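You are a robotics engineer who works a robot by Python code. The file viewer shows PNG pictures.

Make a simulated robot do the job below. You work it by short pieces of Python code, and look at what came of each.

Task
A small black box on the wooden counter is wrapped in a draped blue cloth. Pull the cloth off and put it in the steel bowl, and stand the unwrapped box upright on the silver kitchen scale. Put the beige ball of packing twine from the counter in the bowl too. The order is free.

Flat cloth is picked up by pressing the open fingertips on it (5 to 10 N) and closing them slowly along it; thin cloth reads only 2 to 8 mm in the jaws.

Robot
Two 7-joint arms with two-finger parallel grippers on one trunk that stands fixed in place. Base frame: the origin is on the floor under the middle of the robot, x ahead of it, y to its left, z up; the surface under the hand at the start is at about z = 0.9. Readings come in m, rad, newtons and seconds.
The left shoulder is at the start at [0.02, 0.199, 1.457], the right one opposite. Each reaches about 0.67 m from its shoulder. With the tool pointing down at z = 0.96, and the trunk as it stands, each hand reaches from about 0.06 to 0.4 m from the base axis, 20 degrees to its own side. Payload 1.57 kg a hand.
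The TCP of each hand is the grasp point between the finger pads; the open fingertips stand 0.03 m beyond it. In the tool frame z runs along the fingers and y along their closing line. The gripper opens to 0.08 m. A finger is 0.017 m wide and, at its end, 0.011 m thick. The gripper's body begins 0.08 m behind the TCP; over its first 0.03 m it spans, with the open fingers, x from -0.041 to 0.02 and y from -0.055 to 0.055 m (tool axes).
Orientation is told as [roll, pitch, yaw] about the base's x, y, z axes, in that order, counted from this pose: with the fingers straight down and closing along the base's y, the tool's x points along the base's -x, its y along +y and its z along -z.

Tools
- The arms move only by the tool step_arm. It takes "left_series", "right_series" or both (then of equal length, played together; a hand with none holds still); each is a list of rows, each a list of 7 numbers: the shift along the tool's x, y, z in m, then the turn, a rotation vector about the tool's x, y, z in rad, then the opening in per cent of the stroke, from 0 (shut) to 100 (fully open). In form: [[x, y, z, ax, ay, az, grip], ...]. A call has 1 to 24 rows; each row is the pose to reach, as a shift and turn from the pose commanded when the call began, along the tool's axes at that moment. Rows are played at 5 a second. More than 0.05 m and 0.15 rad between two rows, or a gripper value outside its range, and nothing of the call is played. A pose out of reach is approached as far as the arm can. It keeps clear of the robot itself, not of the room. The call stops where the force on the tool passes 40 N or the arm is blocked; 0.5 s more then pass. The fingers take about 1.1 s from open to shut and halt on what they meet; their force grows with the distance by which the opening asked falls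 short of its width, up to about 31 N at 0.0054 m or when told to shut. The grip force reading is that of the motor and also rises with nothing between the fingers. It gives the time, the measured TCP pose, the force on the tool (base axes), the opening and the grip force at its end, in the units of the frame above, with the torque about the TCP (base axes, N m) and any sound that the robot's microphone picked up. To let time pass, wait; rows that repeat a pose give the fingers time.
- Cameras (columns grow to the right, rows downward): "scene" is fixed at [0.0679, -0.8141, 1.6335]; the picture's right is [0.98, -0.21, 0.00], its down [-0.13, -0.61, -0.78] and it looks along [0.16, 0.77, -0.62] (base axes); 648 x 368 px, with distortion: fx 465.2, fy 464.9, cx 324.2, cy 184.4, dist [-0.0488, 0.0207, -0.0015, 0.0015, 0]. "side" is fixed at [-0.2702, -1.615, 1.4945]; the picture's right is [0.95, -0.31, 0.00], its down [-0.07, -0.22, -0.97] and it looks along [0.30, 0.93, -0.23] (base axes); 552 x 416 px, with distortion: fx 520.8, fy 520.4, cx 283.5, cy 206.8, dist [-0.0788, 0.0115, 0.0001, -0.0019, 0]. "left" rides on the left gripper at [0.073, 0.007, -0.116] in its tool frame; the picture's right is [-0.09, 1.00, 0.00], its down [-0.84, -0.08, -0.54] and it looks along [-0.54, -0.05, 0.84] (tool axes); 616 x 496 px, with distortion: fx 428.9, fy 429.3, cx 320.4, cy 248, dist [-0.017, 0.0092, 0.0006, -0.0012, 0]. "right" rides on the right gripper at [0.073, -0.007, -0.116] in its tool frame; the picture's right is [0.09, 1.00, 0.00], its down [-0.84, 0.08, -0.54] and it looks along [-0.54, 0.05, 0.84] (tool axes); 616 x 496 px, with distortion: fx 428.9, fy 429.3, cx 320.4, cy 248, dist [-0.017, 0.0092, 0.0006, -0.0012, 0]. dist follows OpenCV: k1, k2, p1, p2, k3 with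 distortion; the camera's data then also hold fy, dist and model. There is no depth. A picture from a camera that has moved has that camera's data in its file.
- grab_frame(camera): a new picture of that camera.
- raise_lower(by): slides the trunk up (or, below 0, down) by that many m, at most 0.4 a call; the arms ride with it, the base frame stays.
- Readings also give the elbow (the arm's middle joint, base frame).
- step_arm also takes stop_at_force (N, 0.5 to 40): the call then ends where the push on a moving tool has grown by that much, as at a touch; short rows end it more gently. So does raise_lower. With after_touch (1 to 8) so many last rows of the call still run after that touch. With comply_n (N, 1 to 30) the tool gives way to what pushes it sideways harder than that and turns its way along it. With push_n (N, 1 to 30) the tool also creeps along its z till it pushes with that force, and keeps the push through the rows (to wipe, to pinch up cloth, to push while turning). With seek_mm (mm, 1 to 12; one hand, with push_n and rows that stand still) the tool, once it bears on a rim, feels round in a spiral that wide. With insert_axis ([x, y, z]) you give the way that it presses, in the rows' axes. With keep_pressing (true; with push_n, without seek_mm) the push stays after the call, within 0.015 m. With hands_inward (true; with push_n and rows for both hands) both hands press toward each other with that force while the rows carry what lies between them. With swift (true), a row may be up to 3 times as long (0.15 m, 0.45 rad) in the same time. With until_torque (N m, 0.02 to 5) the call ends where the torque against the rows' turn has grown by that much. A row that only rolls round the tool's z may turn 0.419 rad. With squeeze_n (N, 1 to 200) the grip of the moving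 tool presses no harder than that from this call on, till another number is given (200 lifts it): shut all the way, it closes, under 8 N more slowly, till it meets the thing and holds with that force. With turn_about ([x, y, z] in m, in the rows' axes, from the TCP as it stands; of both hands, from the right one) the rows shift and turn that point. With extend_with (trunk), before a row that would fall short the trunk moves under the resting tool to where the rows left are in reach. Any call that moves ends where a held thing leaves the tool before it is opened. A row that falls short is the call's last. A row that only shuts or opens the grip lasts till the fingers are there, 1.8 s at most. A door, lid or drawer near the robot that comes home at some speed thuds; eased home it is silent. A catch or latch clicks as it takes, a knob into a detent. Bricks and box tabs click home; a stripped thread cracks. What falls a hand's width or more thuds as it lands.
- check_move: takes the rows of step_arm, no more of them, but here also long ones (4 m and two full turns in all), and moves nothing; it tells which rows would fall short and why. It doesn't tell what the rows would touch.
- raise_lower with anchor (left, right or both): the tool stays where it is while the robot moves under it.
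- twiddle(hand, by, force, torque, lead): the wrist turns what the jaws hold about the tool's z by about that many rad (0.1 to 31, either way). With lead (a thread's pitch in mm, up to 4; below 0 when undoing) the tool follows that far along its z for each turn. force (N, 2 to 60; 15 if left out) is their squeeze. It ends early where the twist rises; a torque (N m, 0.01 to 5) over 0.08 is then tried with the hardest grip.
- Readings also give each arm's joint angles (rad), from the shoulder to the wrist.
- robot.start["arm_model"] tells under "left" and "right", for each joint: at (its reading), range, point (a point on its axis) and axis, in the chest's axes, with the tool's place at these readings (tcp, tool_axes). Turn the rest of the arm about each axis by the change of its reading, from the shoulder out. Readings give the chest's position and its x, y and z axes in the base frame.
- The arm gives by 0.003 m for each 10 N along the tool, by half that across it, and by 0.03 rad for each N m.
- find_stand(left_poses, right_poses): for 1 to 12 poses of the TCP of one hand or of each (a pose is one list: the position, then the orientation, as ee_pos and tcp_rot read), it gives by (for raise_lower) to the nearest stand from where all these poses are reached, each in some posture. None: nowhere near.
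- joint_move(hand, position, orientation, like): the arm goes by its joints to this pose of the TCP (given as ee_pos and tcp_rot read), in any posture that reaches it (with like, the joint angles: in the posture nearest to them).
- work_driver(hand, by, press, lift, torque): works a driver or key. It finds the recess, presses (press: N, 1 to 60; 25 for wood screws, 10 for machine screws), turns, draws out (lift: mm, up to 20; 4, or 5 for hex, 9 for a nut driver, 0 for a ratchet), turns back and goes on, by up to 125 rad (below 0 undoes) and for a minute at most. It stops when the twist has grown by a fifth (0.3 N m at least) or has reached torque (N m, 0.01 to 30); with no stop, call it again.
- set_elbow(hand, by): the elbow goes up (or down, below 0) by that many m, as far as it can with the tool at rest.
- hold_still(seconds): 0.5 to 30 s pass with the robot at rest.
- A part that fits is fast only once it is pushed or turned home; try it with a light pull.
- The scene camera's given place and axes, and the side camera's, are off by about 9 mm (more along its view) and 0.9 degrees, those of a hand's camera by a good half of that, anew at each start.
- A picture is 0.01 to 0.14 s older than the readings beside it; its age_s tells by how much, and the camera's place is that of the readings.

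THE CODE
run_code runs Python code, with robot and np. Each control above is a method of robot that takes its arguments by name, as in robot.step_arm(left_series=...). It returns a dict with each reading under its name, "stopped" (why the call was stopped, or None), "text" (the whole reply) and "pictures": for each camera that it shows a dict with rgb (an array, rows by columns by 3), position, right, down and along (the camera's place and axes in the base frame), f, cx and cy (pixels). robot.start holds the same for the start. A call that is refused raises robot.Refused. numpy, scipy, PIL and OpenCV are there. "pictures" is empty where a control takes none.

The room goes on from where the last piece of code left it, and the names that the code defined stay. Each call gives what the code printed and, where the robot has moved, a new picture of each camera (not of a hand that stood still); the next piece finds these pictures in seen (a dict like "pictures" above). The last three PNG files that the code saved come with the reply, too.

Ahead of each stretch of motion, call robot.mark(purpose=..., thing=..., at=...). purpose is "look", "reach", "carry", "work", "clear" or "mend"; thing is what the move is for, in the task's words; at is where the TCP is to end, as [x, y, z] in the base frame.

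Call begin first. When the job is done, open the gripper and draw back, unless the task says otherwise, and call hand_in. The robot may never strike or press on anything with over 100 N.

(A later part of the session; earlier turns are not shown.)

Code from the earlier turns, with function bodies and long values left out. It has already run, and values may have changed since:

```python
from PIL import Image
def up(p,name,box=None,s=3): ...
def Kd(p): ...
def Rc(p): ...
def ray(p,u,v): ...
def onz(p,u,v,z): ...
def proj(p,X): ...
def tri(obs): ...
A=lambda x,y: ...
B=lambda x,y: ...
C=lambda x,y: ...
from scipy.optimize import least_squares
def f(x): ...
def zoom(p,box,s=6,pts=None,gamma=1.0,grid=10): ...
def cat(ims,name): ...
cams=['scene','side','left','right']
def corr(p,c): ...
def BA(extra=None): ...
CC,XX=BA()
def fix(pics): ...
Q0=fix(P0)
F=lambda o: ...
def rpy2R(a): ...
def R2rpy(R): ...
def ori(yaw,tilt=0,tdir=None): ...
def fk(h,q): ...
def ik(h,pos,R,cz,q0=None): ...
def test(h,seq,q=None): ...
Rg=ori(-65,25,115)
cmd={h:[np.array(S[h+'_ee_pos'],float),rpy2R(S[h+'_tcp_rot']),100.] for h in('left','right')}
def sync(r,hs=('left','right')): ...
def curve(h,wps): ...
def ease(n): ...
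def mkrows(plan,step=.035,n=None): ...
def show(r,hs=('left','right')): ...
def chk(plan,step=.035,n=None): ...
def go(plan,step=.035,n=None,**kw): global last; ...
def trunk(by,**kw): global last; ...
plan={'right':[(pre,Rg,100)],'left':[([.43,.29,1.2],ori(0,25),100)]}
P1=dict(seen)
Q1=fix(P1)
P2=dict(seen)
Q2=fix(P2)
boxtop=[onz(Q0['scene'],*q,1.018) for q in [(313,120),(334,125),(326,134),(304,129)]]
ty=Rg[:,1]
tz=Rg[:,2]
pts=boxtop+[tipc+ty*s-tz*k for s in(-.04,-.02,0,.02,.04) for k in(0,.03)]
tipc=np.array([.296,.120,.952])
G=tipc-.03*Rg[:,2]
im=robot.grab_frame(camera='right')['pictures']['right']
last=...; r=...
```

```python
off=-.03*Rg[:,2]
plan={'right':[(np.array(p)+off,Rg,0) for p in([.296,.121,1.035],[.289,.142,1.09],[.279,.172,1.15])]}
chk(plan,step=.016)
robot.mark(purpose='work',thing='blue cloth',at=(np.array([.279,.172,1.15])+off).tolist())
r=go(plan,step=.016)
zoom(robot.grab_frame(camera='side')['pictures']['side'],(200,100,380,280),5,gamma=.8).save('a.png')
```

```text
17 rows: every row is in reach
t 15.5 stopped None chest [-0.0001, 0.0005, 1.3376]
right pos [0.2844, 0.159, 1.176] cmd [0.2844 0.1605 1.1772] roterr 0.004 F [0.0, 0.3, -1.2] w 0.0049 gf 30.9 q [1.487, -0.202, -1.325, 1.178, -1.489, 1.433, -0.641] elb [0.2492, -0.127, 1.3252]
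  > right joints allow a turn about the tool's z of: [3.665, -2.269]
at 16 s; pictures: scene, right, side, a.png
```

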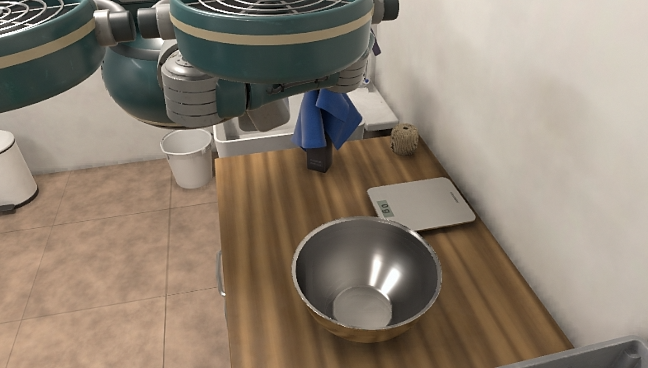

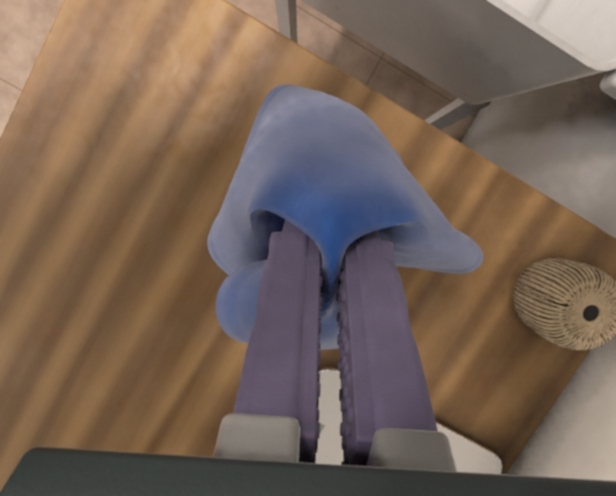

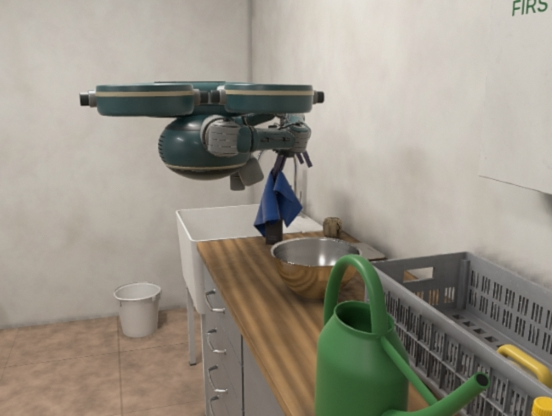

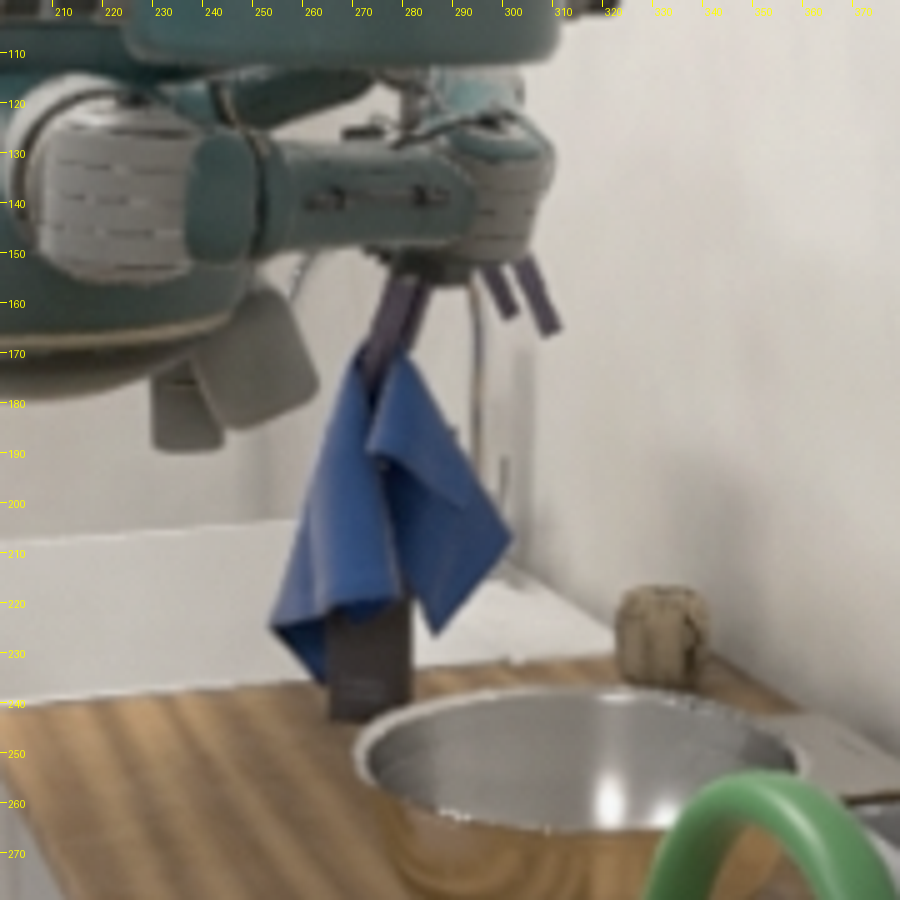

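```python
robot.mark(purpose='work',thing='blue cloth',at=(cmd['right'][0]+[0,0,.15]).tolist())
r=trunk(.15)
P3={k:robot.grab_frame(camera=k)['pictures'][k] for k in cams};Q3=fix(P3)
zoom(Q3['side'],(220,110,360,270),6,gamma=.8).save('a.png')
zoom(Q3['scene'],(280,90,360,180),11,gamma=.6).save('b.png')
```

```text
t 17.9 stopped None chest [-0.0003, 0.0011, 1.4874]
left pos [0.4326, 0.2903, 1.349] cmd [0.43 0.29 1.35] roterr 0.006 F [0.0, 0.1, -0.2] w 0.0797 gf 0.0 q [1.349, 1.047, -1.061, 1.719, 1.255, -1.538, 0.597] elb [0.1574, 0.3945, 1.4699]
right pos [0.283, 0.1613, 1.3266] cmd [0.2844 0.1605 1.3272] roterr 0.006 F [-0.1, 0.7, 0.0] w 0.0049 gf 30.8 q [1.48, -0.204, -1.314, 1.182, -1.501, 1.442, -0.637] elb [0.2527, -0.1247, 1.4711]
at 18 s; pictures: scene, right, left, side, a.png, b.png
```

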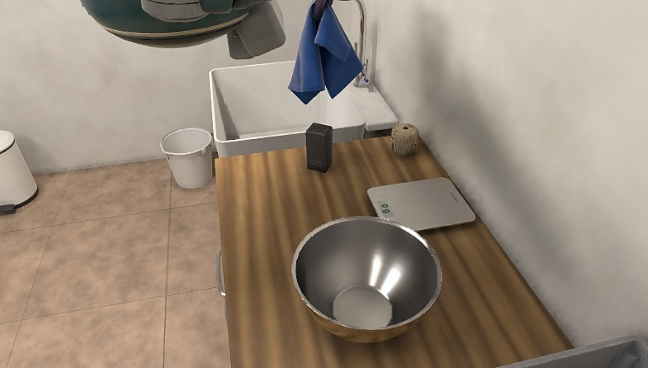

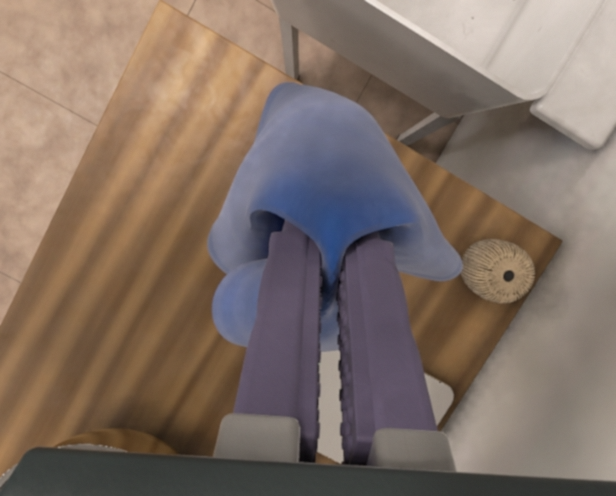

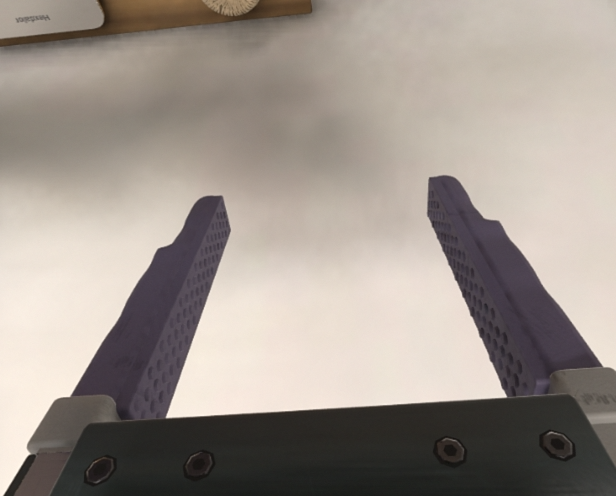

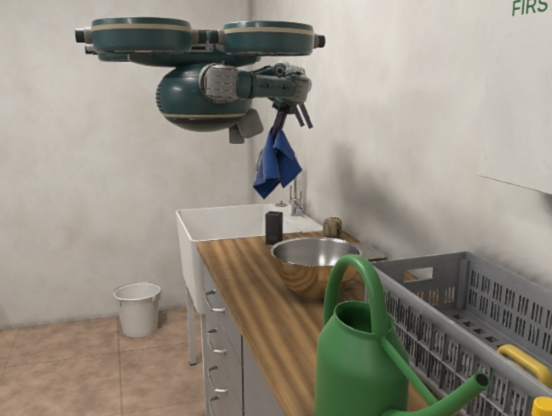

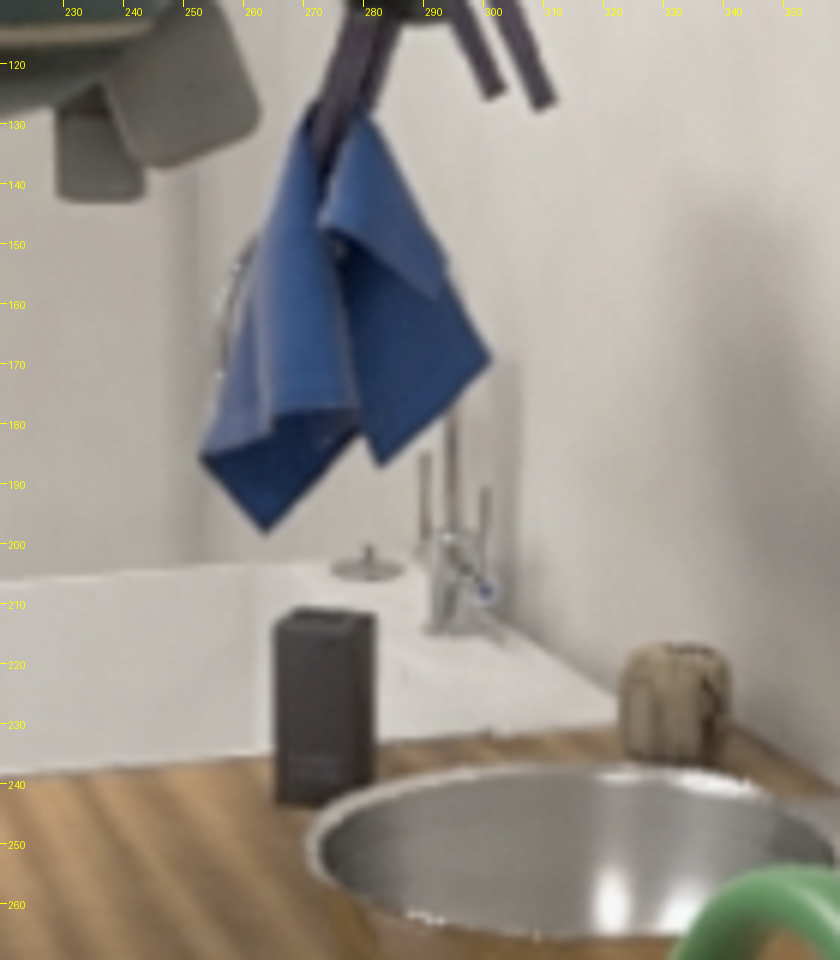

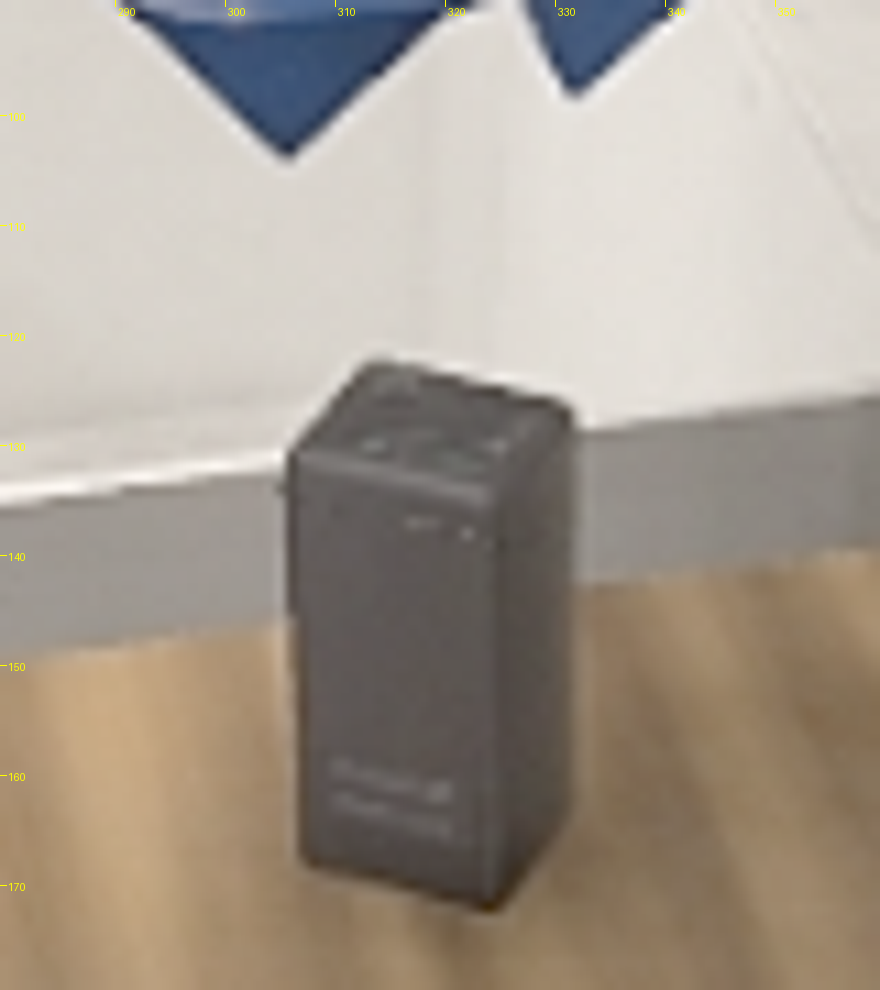

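```python
s3,d3=Q3['scene'],Q3['side']
def boxpts(x):
    cx,cy,a,w,d,h=x;u=np.array([np.cos(a),np.sin(a),0]);v=np.array([-np.sin(a),np.cos(a),0]);c=np.array([cx,cy,.9005])
    return {(i,j,k):c+i*u*w/2+j*v*d/2+[0,0,k*h] for i in(-1,1) for j in(-1,1) for k in(0,1)}
ob=[((-1,-1,0),306.7,168),((1,-1,0),324.5,172.8),((1,1,0),331.7,163.2),((-1,-1,1),305.4,130.5),((1,-1,1),324.3,134.7),((1,1,1),332.1,126),((-1,1,1),313.2,121.7)]
s=least_squares(lambda x:np.concatenate([proj(s3,boxpts(x)[k])[0]-[u,v] for k,u,v in ob]),[.278,.177,-.6,.05,.04,.115]);BX=s.x;print(BX,np.degrees(BX[2]),s.fun)
print(proj(d3,list(boxpts(BX).values())))
for a,b in [((305.7,104),(263.7,198.6)),((331.7,98.5),(282.8,187.5)),((289,87),(252.6,185.8)),((364,68),(301.5,169)),((324,88),(279,178))]:
    print(tri([(s3,*a),(d3,*b)]))
Rb=ori(-45,5,135)
plan={'right':[([.325,-.06,1.325],ori(-56,15,124),0),([.257,-.308,1.30],Rb,0)]}
chk(plan,step=.028)
test('right',[('b',[.257,-.308,1.30],Rb,1.487),('b',[.257,-.308,1.0],Rb,1.21)],last['right_joint angles'])
```

```text
[ 0.2748  0.1739 -0.6436  0.0525  0.0469  0.1172] -36.877927489327675 [-0.0308 -0.0098  0.0907 -0.0493 -0.0027  0.0602 -0.0533 -0.0876  0.0683
  0.2031 -0.1849 -0.0915  0.1144 -0.0288]
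[[265.1672 243.8482]
 [264.8646 213.3944]
 [269.5389 240.2995]
 [269.3065 210.4632]
 [278.4607 245.2304]
 [278.3544 214.5336]
 [282.5783 241.6209]
 [282.534  211.552 ]]
(array([0.2528, 0.2298, 1.0598]), [0.0003, 0.0003])
(array([0.2989, 0.1376, 1.1173]), [0.0006, 0.0006])
(array([0.2122, 0.2342, 1.1105]), [0.0009, 0.0009])
(array([0.3792, 0.1575, 1.1772]), [0.0023, 0.0023])
(array([0.2765, 0.1151, 1.1576]), [0.0004, 0.0004])
22 rows: every row is in reach
right b err 0.0001 q [ 1.43  1.43 -1.32  2.07 -1.45  1.69 -1.7 ] elb [ 0.079 -0.432  1.485] wr [ 0.27  -0.321  1.509]
right b err 0.0 q [ 1.37  1.43 -1.36  2.08 -1.5   1.61 -1.71] elb [ 0.077 -0.432  1.204] wr [ 0.27  -0.321  1.209]
at 19 s; pictures: scene, side
```

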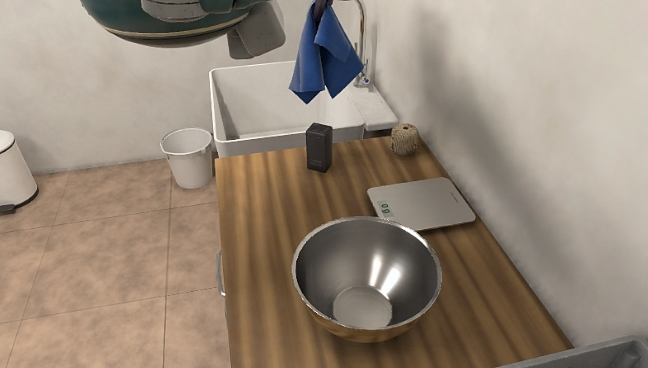

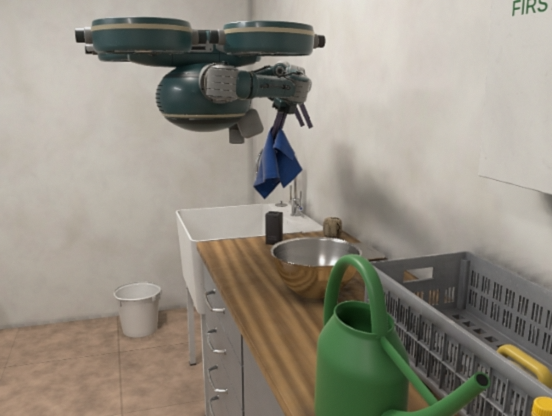

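```python
plan={'right':[([.318,-.06,1.327],ori(-56,15,124),0),([.250,-.312,1.305],Rb,0)]}
robot.mark(purpose='carry',thing='blue cloth',at=[.25,-.312,1.02])
r=go(plan,step=.028)
P4={k:robot.grab_frame(camera=k)['pictures'][k] for k in cams};Q4=fix(P4)
zoom(Q4['side'],(240,120,400,310),5,gamma=.8).save('a.png')
```

```text
t 23.9 stopped None chest [-0.0003, 0.0011, 1.4874]
right pos [0.2495, -0.3121, 1.302] cmd [ 0.25  -0.312  1.305] roterr 0.002 F [0.2, -0.9, -0.2] w 0.0049 gf 30.9 q [1.297, 1.468, -1.175, 2.11, -1.445, 1.703, -1.709] elb [0.0713, -0.4366, 1.4845]
  > right joints allow a turn about the tool's z of: [4.712, -1.222]
at 24 s; pictures: scene, right, side, a.png
```

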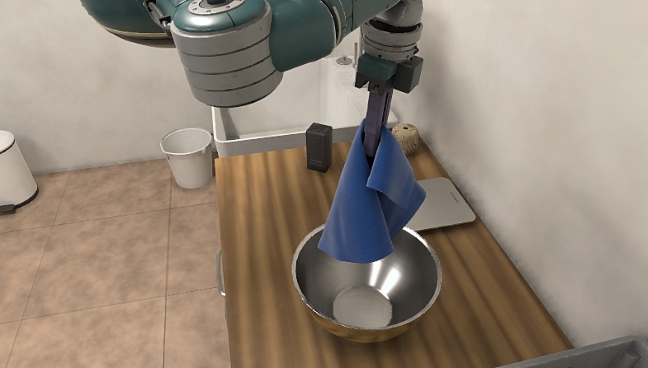

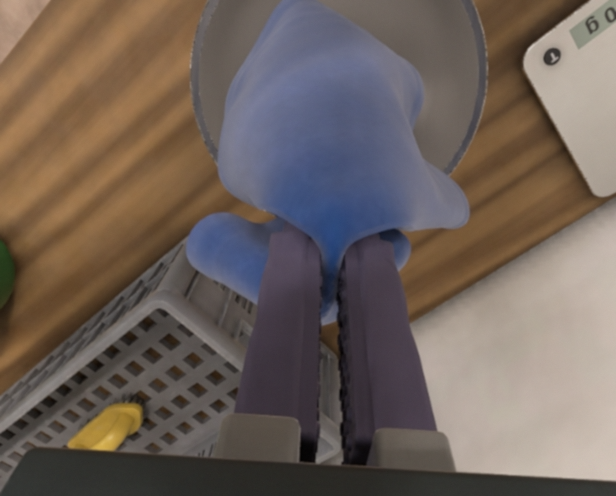

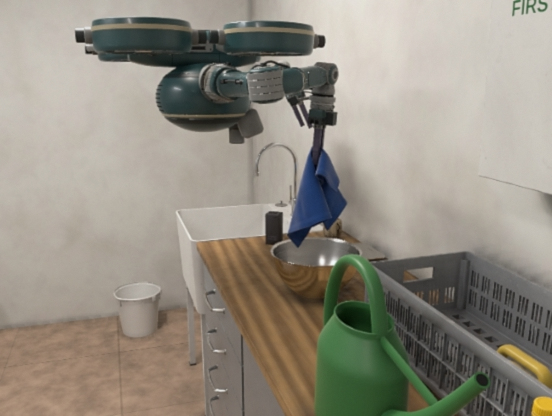

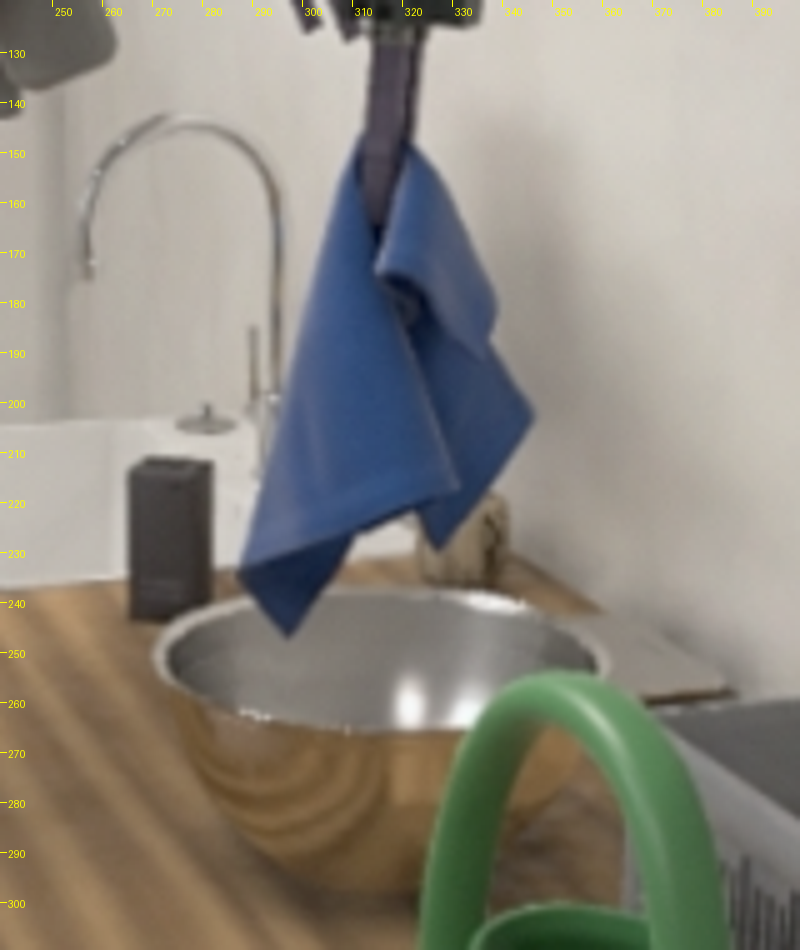

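```python
r=trunk(-.2)
zoom(robot.grab_frame(camera='side')['pictures']['side'],(240,160,400,310),5,gamma=.8).save('a.png')
```

```text
t 29.9 stopped None chest [0.001, 0.0002, 1.288]
left pos [0.4324, 0.2905, 1.1504] cmd [0.43 0.29 1.15] roterr 0.006 F [1.1, -0.3, 0.1] w 0.0797 gf 0.1 q [1.356, 1.049, -1.065, 1.717, 1.258, -1.538, 0.593] elb [0.1592, 0.3956, 1.2691]
right pos [0.2493, -0.313, 1.1027] cmd [ 0.25  -0.312  1.105] roterr 0.002 F [-0.5, -1.1, -0.3] w 0.0049 gf 31.3 q [1.354, 1.466, -1.23, 2.107, -1.44, 1.7, -1.709] elb [0.0726, -0.4359, 1.2879]
at 30 s; pictures: scene, right, left, side, a.png
```

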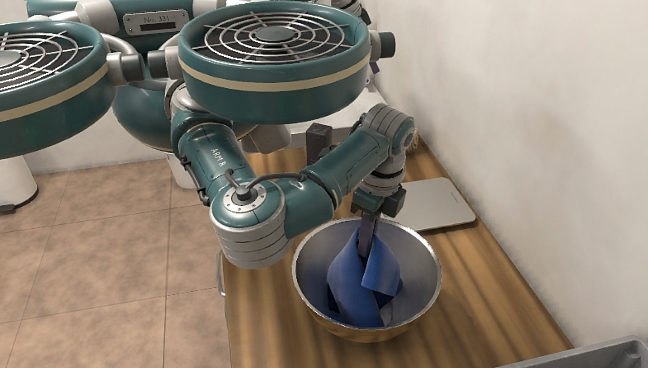

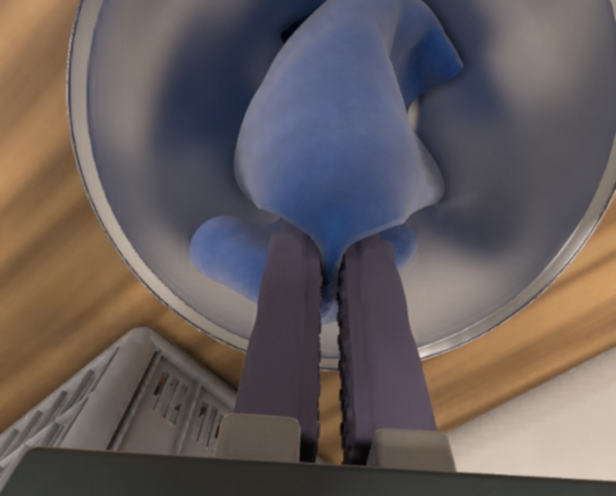

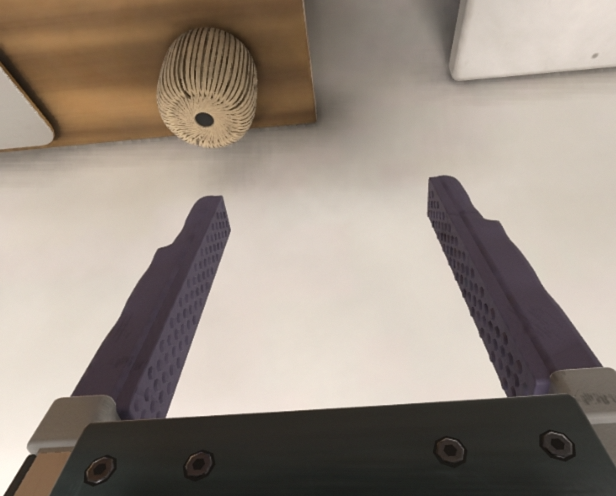

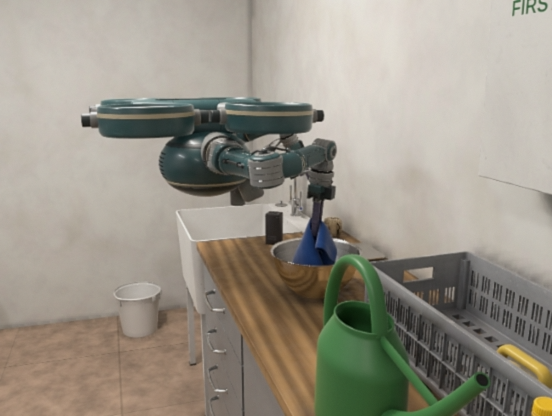

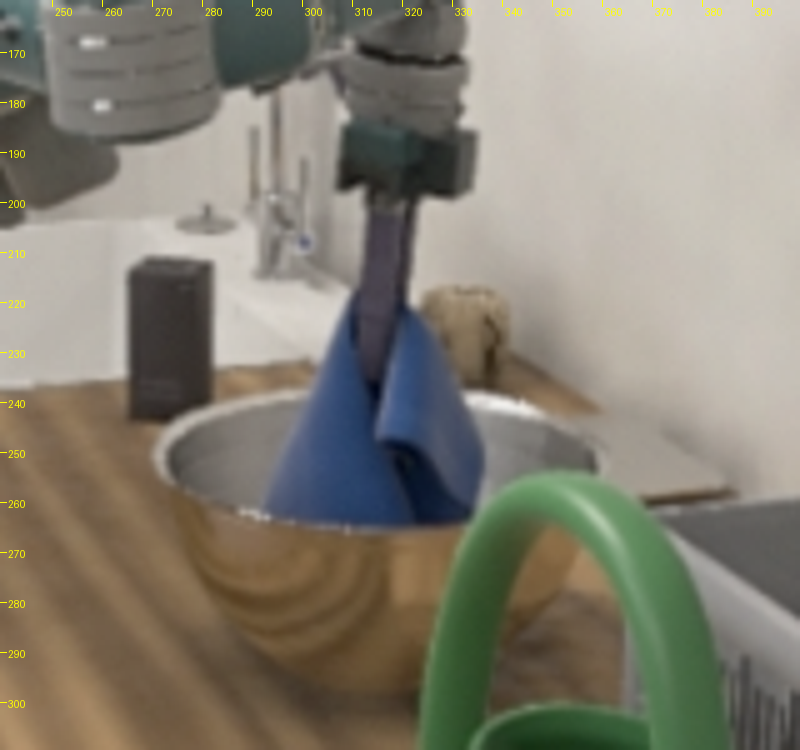

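```python
P5=dict(seen);Q5=fix(P5)
robot.mark(purpose='carry',thing='blue cloth',at=[.258,-.316,.995])
r=trunk(-.06)
r=go({'right':[([.258,-.316,.995],Rb,0)]},step=.018)
```

```text
t 31.2 stopped None chest [0.0002, 0.0002, 1.2269]
left pos [0.4328, 0.2917, 1.0892] cmd [0.43 0.29 1.09] roterr 0.006 F [-0.5, 0.0, 0.9] w 0.0797 gf 0.1 q [1.354, 1.049, -1.065, 1.717, 1.258, -1.538, 0.593] elb [0.1568, 0.394, 1.2111]
right pos [0.2502, -0.3118, 1.0429] cmd [ 0.25  -0.312  1.045] roterr 0.002 F [-0.4, 0.1, -0.9] w 0.0049 gf 31.4 q [1.33, 1.466, -1.204, 2.107, -1.442, 1.703, -1.707] elb [0.0682, -0.434, 1.2237]
t 32.5 stopped None chest [0.0002, 0.0002, 1.2269]
right pos [0.2576, -0.315, 0.9925] cmd [ 0.258 -0.316  0.995] roterr 0.002 F [-0.8, -0.2, -0.1] w 0.0049 gf 31.0 q [1.204, 1.443, -1.286, 2.054, -1.564, 1.536, -1.752] elb [0.0741, -0.4346, 1.2134]
  > right joints allow a turn about the tool's z of: [4.712, -1.222]
at 33 s; pictures: scene, right, left, side
```

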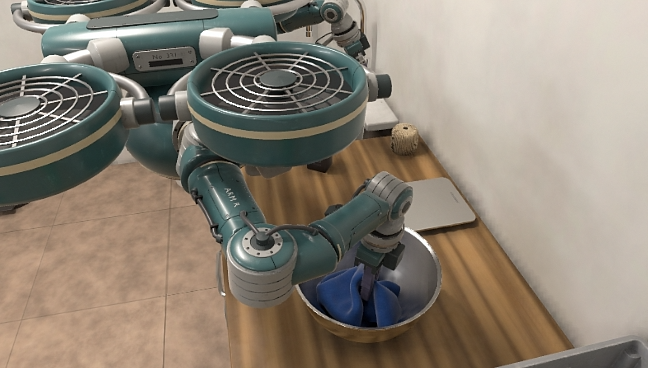

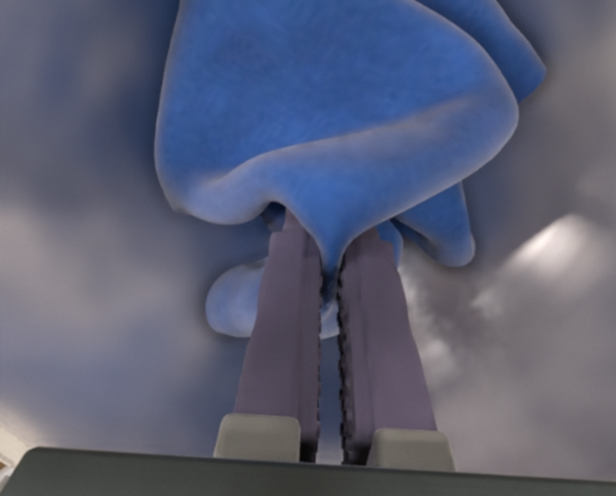

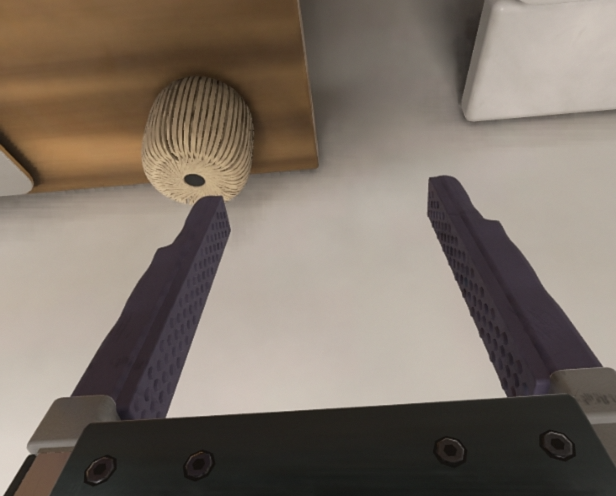

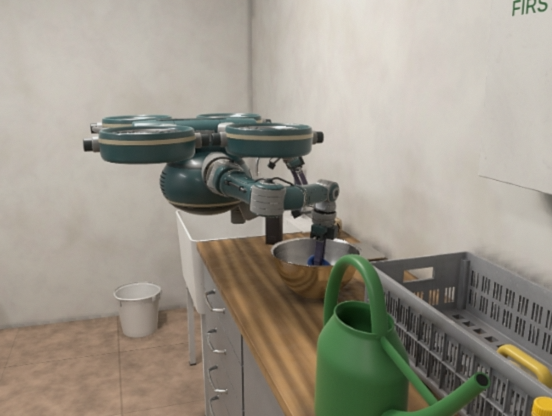

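```python
P6=dict(seen);Q6=fix(P6)
ba=np.degrees(BX[2])+90;bv=np.array([np.cos(np.radians(ba)),np.sin(np.radians(ba)),0])
Rx=ori(ba-180,25,ba)
bc=np.array([BX[0],BX[1],.99])
preb=bc-.01*bv+[0,0,.08]
out=([.275,-.31,1.08],ori(-55,4,90),70)
chk({'right':[out]})
chk({'right':[out,([.345,-.08,1.09],ori(-95,18,55),95),(preb,Rx,100)]})
chk({'right':[out,([.345,-.08,1.09],ori(-95,18,55),95),(preb,Rx,100),(bc,Rx,100),(bc+[0.01,-0.01,.05],Rx,100),([.47,-.05,1.04],ori(-150,25,30),100),([.47,-.05,1.0],ori(-150,25,30),100),([.44,-.07,1.09],ori(-150,25,30),100)]})
```

```text
4 rows: right hand would fall short: row 3, 4 (row 3: the arm would meet the robot's body; short by 0.009 m and 0.017 rad; the last pose is in reach with the trunk moved by 0.05 m; with extend_with the robot looks for a place from which the rows are in reach)
24 rows: right hand would fall short: row 4, 5, 6, 7, 8, 9, 10, 11, 12, 13, 14, 15, 16, 17, 18, 19, 20, 21, 22, 23, 24 (row 4: the arm would meet the robot's body; short by 0.018 m and 0.035 rad; another posture of the arm reaches the last pose; with extend_with the robot looks for a place from which the rows are in reach)
24 rows: right hand would fall short: row 3, 4, 5, 6, 7, 8, 9, 10, 11, 12, 13 (row 3: the arm would meet the robot's body; short by 0.023 m and 0.052 rad; another posture of the arm reaches the last pose; with extend_with the robot looks for a place from which the rows are in reach)
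at 33 s; pictures: scene, side
```

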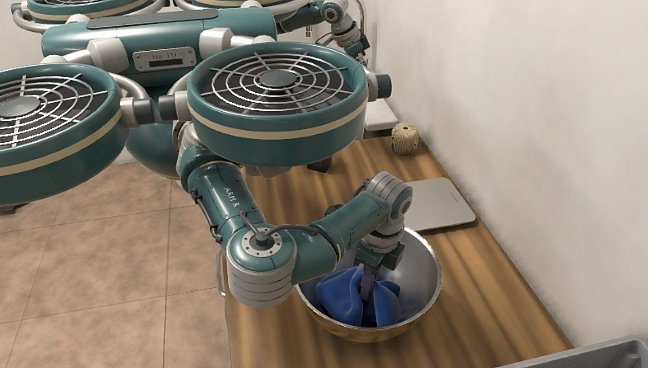

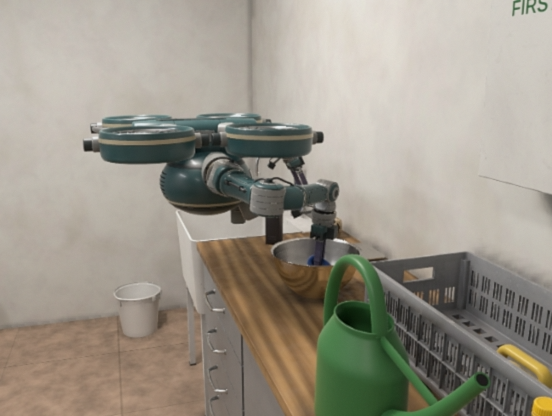

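```python
def grip(h,gs,**kw):
    global last
    r=robot.step_arm(**{h+'_series':[[0,0,0,0,0,0,g] for g in gs]},**kw);last=r;cmd[h][2]=gs[-1];show(r,[h]);return r
robot.mark(purpose='clear',thing='blue cloth',at=[.258,-.316,1.06])
grip('right',[65])
r=trunk(.065)
out=([.275,-.29,1.085],ori(-53,6,100),72)
plan={'right':[out,([.325,-.06,1.095],ori(-92,18,60),92),(preb,Rx,100)]}
chk(plan)
```

```text
t 33.8 stopped None chest [0.0002, 0.0002, 1.2269]
right pos [0.2572, -0.3151, 0.993] cmd [ 0.258 -0.316  0.995] roterr 0.005 F [0.2, 0.2, -0.3] w 0.0525 gf 0.1 q [1.204, 1.445, -1.285, 2.056, -1.56, 1.538, -1.758] elb [0.0741, -0.4346, 1.2134]
  > right joints allow a turn about the tool's z of: [4.712, -1.222]
t 35.2 stopped None chest [-0.0004, 0.0006, 1.294]
left pos [0.432, 0.2906, 1.1532] cmd [0.43  0.29  1.155] roterr 0.005 F [0.3, -0.8, 0.8] w 0.0797 gf 0.1 q [1.34, 1.047, -1.056, 1.719, 1.251, -1.536, 0.593] elb [0.1619, 0.3932, 1.2729]
right pos [0.2583, -0.316, 1.0566] cmd [ 0.258 -0.316  1.06 ] roterr 0.005 F [-0.1, 0.7, -0.1] w 0.0525 gf 0.1 q [1.18, 1.442, -1.267, 2.053, -1.567, 1.532, -1.759] elb [0.0736, -0.4334, 1.2819]
20 rows: every row is in reach
at 35 s; pictures: scene, right, left, side
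```

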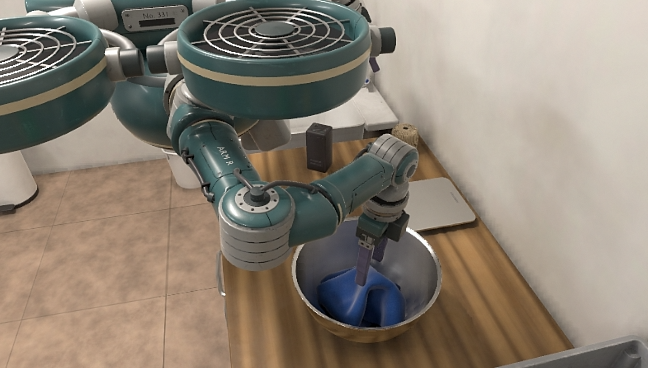

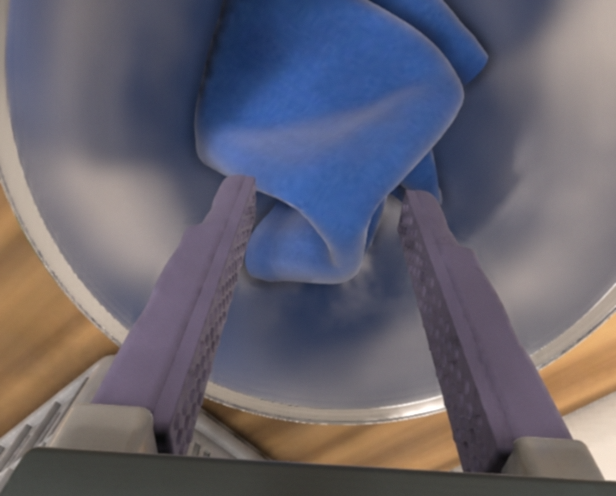

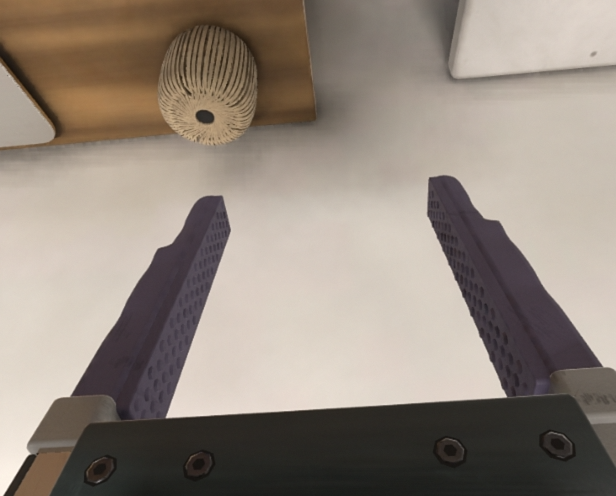

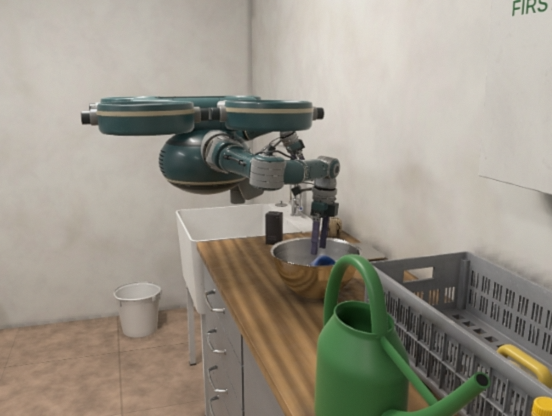

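```python
P7=dict(seen);Q7=fix(P7)
robot.mark(purpose='reach',thing='black box',at=bc.tolist())
r=go(plan)
p=corr(robot.grab_frame(camera='right')['pictures']['right'],CC['right'])
pts=list(boxpts(BX).values())+[bc+Rx[:,1]*s+Rx[:,2]*k for s in(-.04,.04) for k in(0,.03)]
zoom(p,(130,0,530,330),3,pts,gamma=.7,grid=20).save('a.png')
```

```text
t 39.8 stopped None chest [0.0013, -0.0003, 1.291]
right pos [0.268, 0.1659, 1.0673] cmd [0.2688 0.1659 1.07  ] roterr 0.006 F [-0.3, -0.2, -0.3] w 0.0791 gf 0.0 q [1.234, -0.218, -1.443, 1.625, -2.225, 1.494, 0.841] elb [0.2372, -0.1218, 1.2201]
  > right joints allow a turn about the tool's z of: [1.396, -2.618]
at 40 s; pictures: scene, right, side, a.png
```

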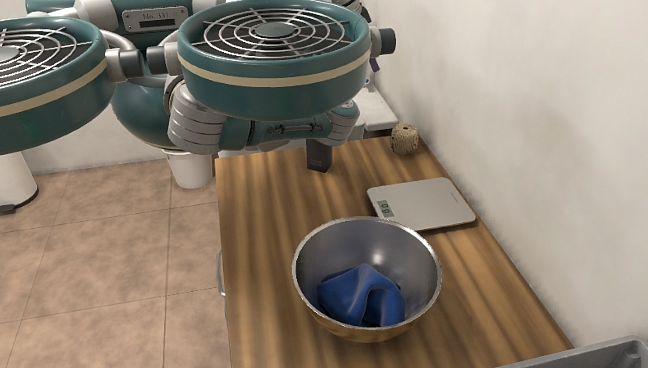

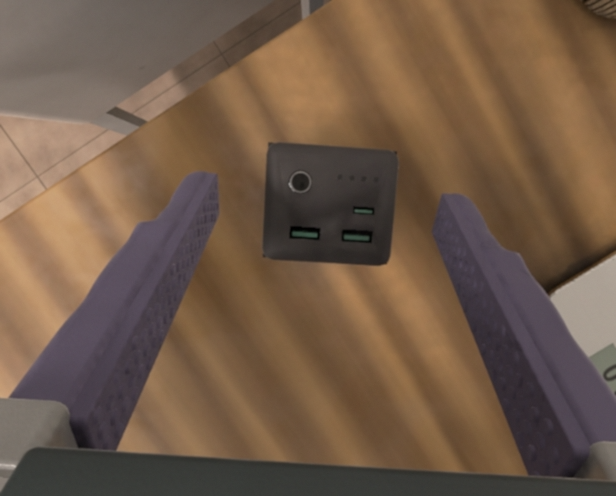

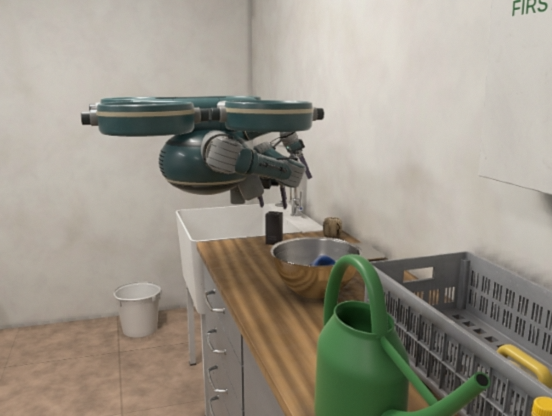

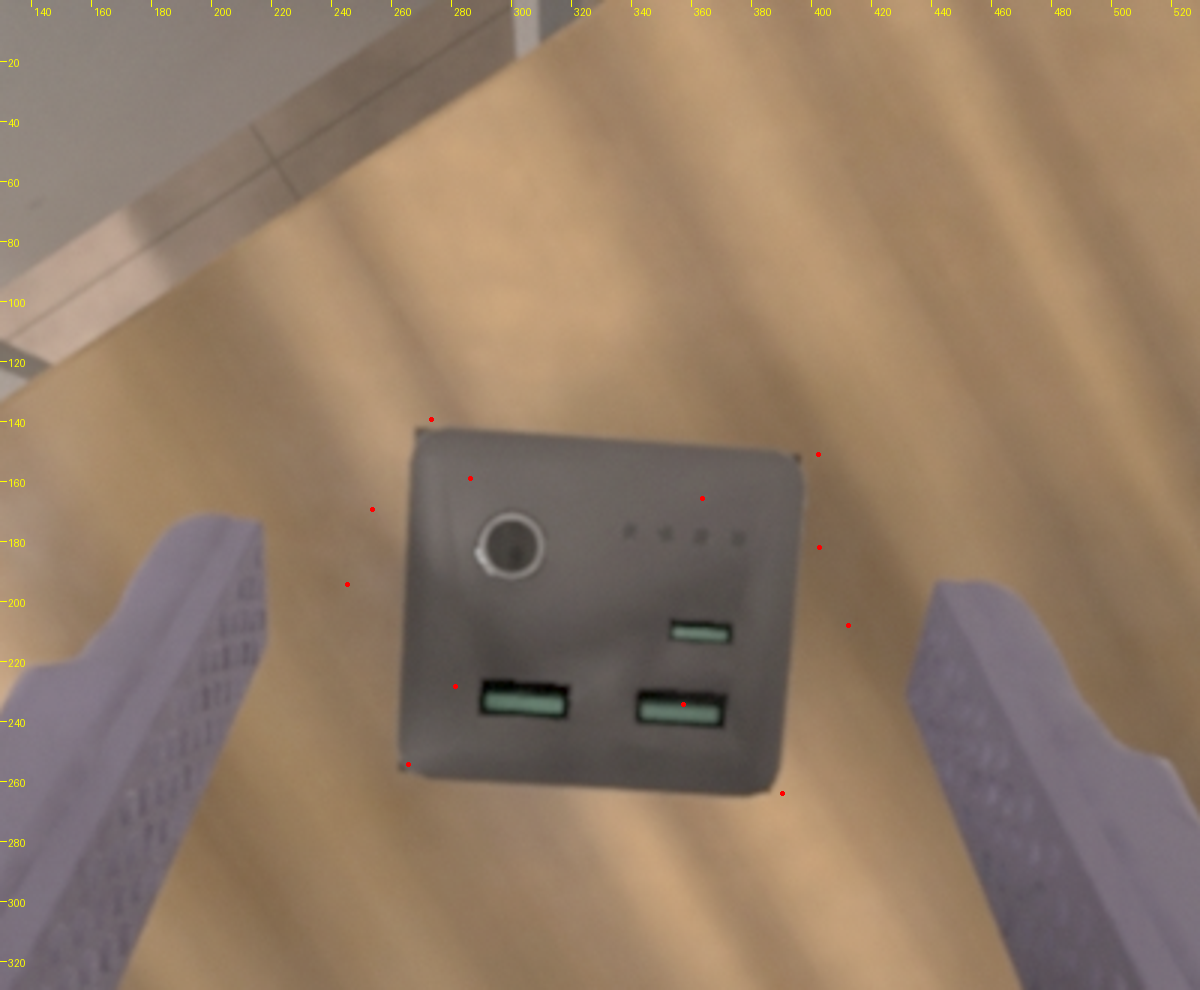

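```python
c4=np.array([onz(p,*q,1.0175) for q in [(267.5,141.5),(398.5,150.5),(388.5,265.5),(261.5,257.5)]])
e=(c4[1]-c4[0])+(c4[2]-c4[3]);a2=np.degrees(np.arctan2(e[1],e[0]));print(c4.mean(0),a2,np.linalg.norm(e)/2)
ba=a2+90;Rx=ori(ba-180,25,ba);bc=np.r_[c4.mean(0)[:2],.988]
robot.mark(purpose='reach',thing='black box',at=bc.tolist())
r=go({'right':[(bc,Rx,100)]},step=.025)
if not r['stopped'] and np.linalg.norm(np.array(r['right_ee_pos'])-bc)<.005: grip('right',[0])
```

```text
[0.273  0.1742 1.0175] -35.95514674403624 0.0534270612746511
t 41.4 stopped None chest [0.0013, -0.0003, 1.291]
right pos [0.2716, 0.1734, 0.9861] cmd [0.273  0.1742 0.988 ] roterr 0.003 F [-0.7, -0.1, 0.0] w 0.0791 gf 0.1 q [1.082, -0.23, -1.606, 1.443, -2.354, 1.272, 0.78] elb [0.2209, -0.1181, 1.1849]
  > right joints allow a turn about the tool's z of: [1.047, -4.189]
t 42.9 stopped None chest [0.0013, -0.0003, 1.291]
right pos [0.2729, 0.1736, 0.9859] cmd [0.273  0.1742 0.988 ] roterr 0.003 F [-0.5, 0.3, 0.0] w 0.0559 gf 30.7 q [1.082, -0.229, -1.607, 1.445, -2.354, 1.272, 0.78] elb [0.2209, -0.1181, 1.1849]
  > right joints allow a turn about the tool's z of: [1.047, -4.189]
at 43 s; pictures: scene, right, side
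```

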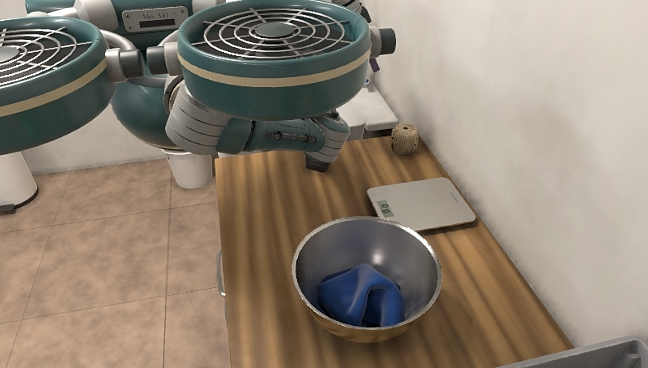

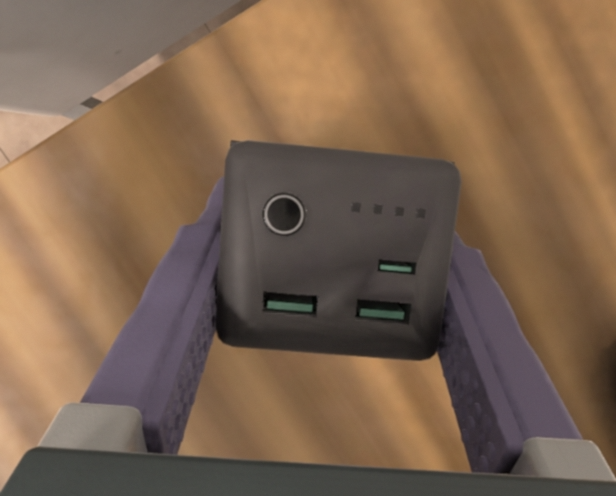

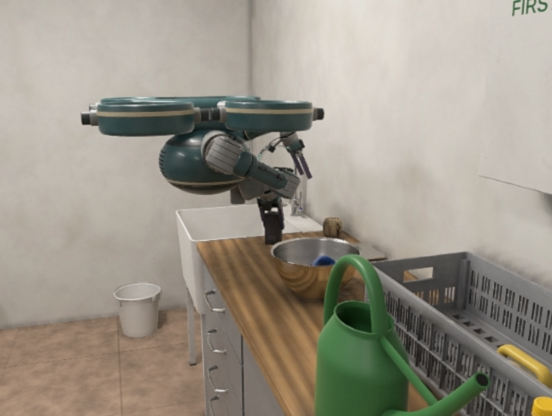

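```python
sp=np.array([.471,-.05,1.005])
plan={'right':[(bc+[.006,-.008,.04],Rx,0),([.37,.06,1.06],Rx,0),(sp+[-.006,.007,.04],Rx,0),(sp+[0,0,.012],Rx,0)]}
chk(plan,step=.028)
robot.mark(purpose='carry',thing='black box',at=sp.tolist())
if 'every row' in robot.check_move(**mkrows(plan,.028))['text']: r=go(plan,step=.028)
zoom(robot.grab_frame(camera='scene')['pictures']['scene'],(340,100,500,250),6,gamma=.7).save('a.png')
```

```text
19 rows: every row is in reach
t 47.8 stopped None chest [0.001, -0.0003, 1.291]
right pos [0.4703, -0.0495, 1.0138] cmd [ 0.471 -0.05   1.017] roterr 0.004 F [-0.7, 0.1, -5.1] w 0.0559 gf 31.0 q [1.211, 0.34, -1.297, 1.147, -1.861, 1.136, -0.197] elb [0.2431, -0.2528, 1.2156]
  > right joints allow a turn about the tool's z of: [3.316, -2.793]
at 48 s; pictures: scene, right, side, a.png
```

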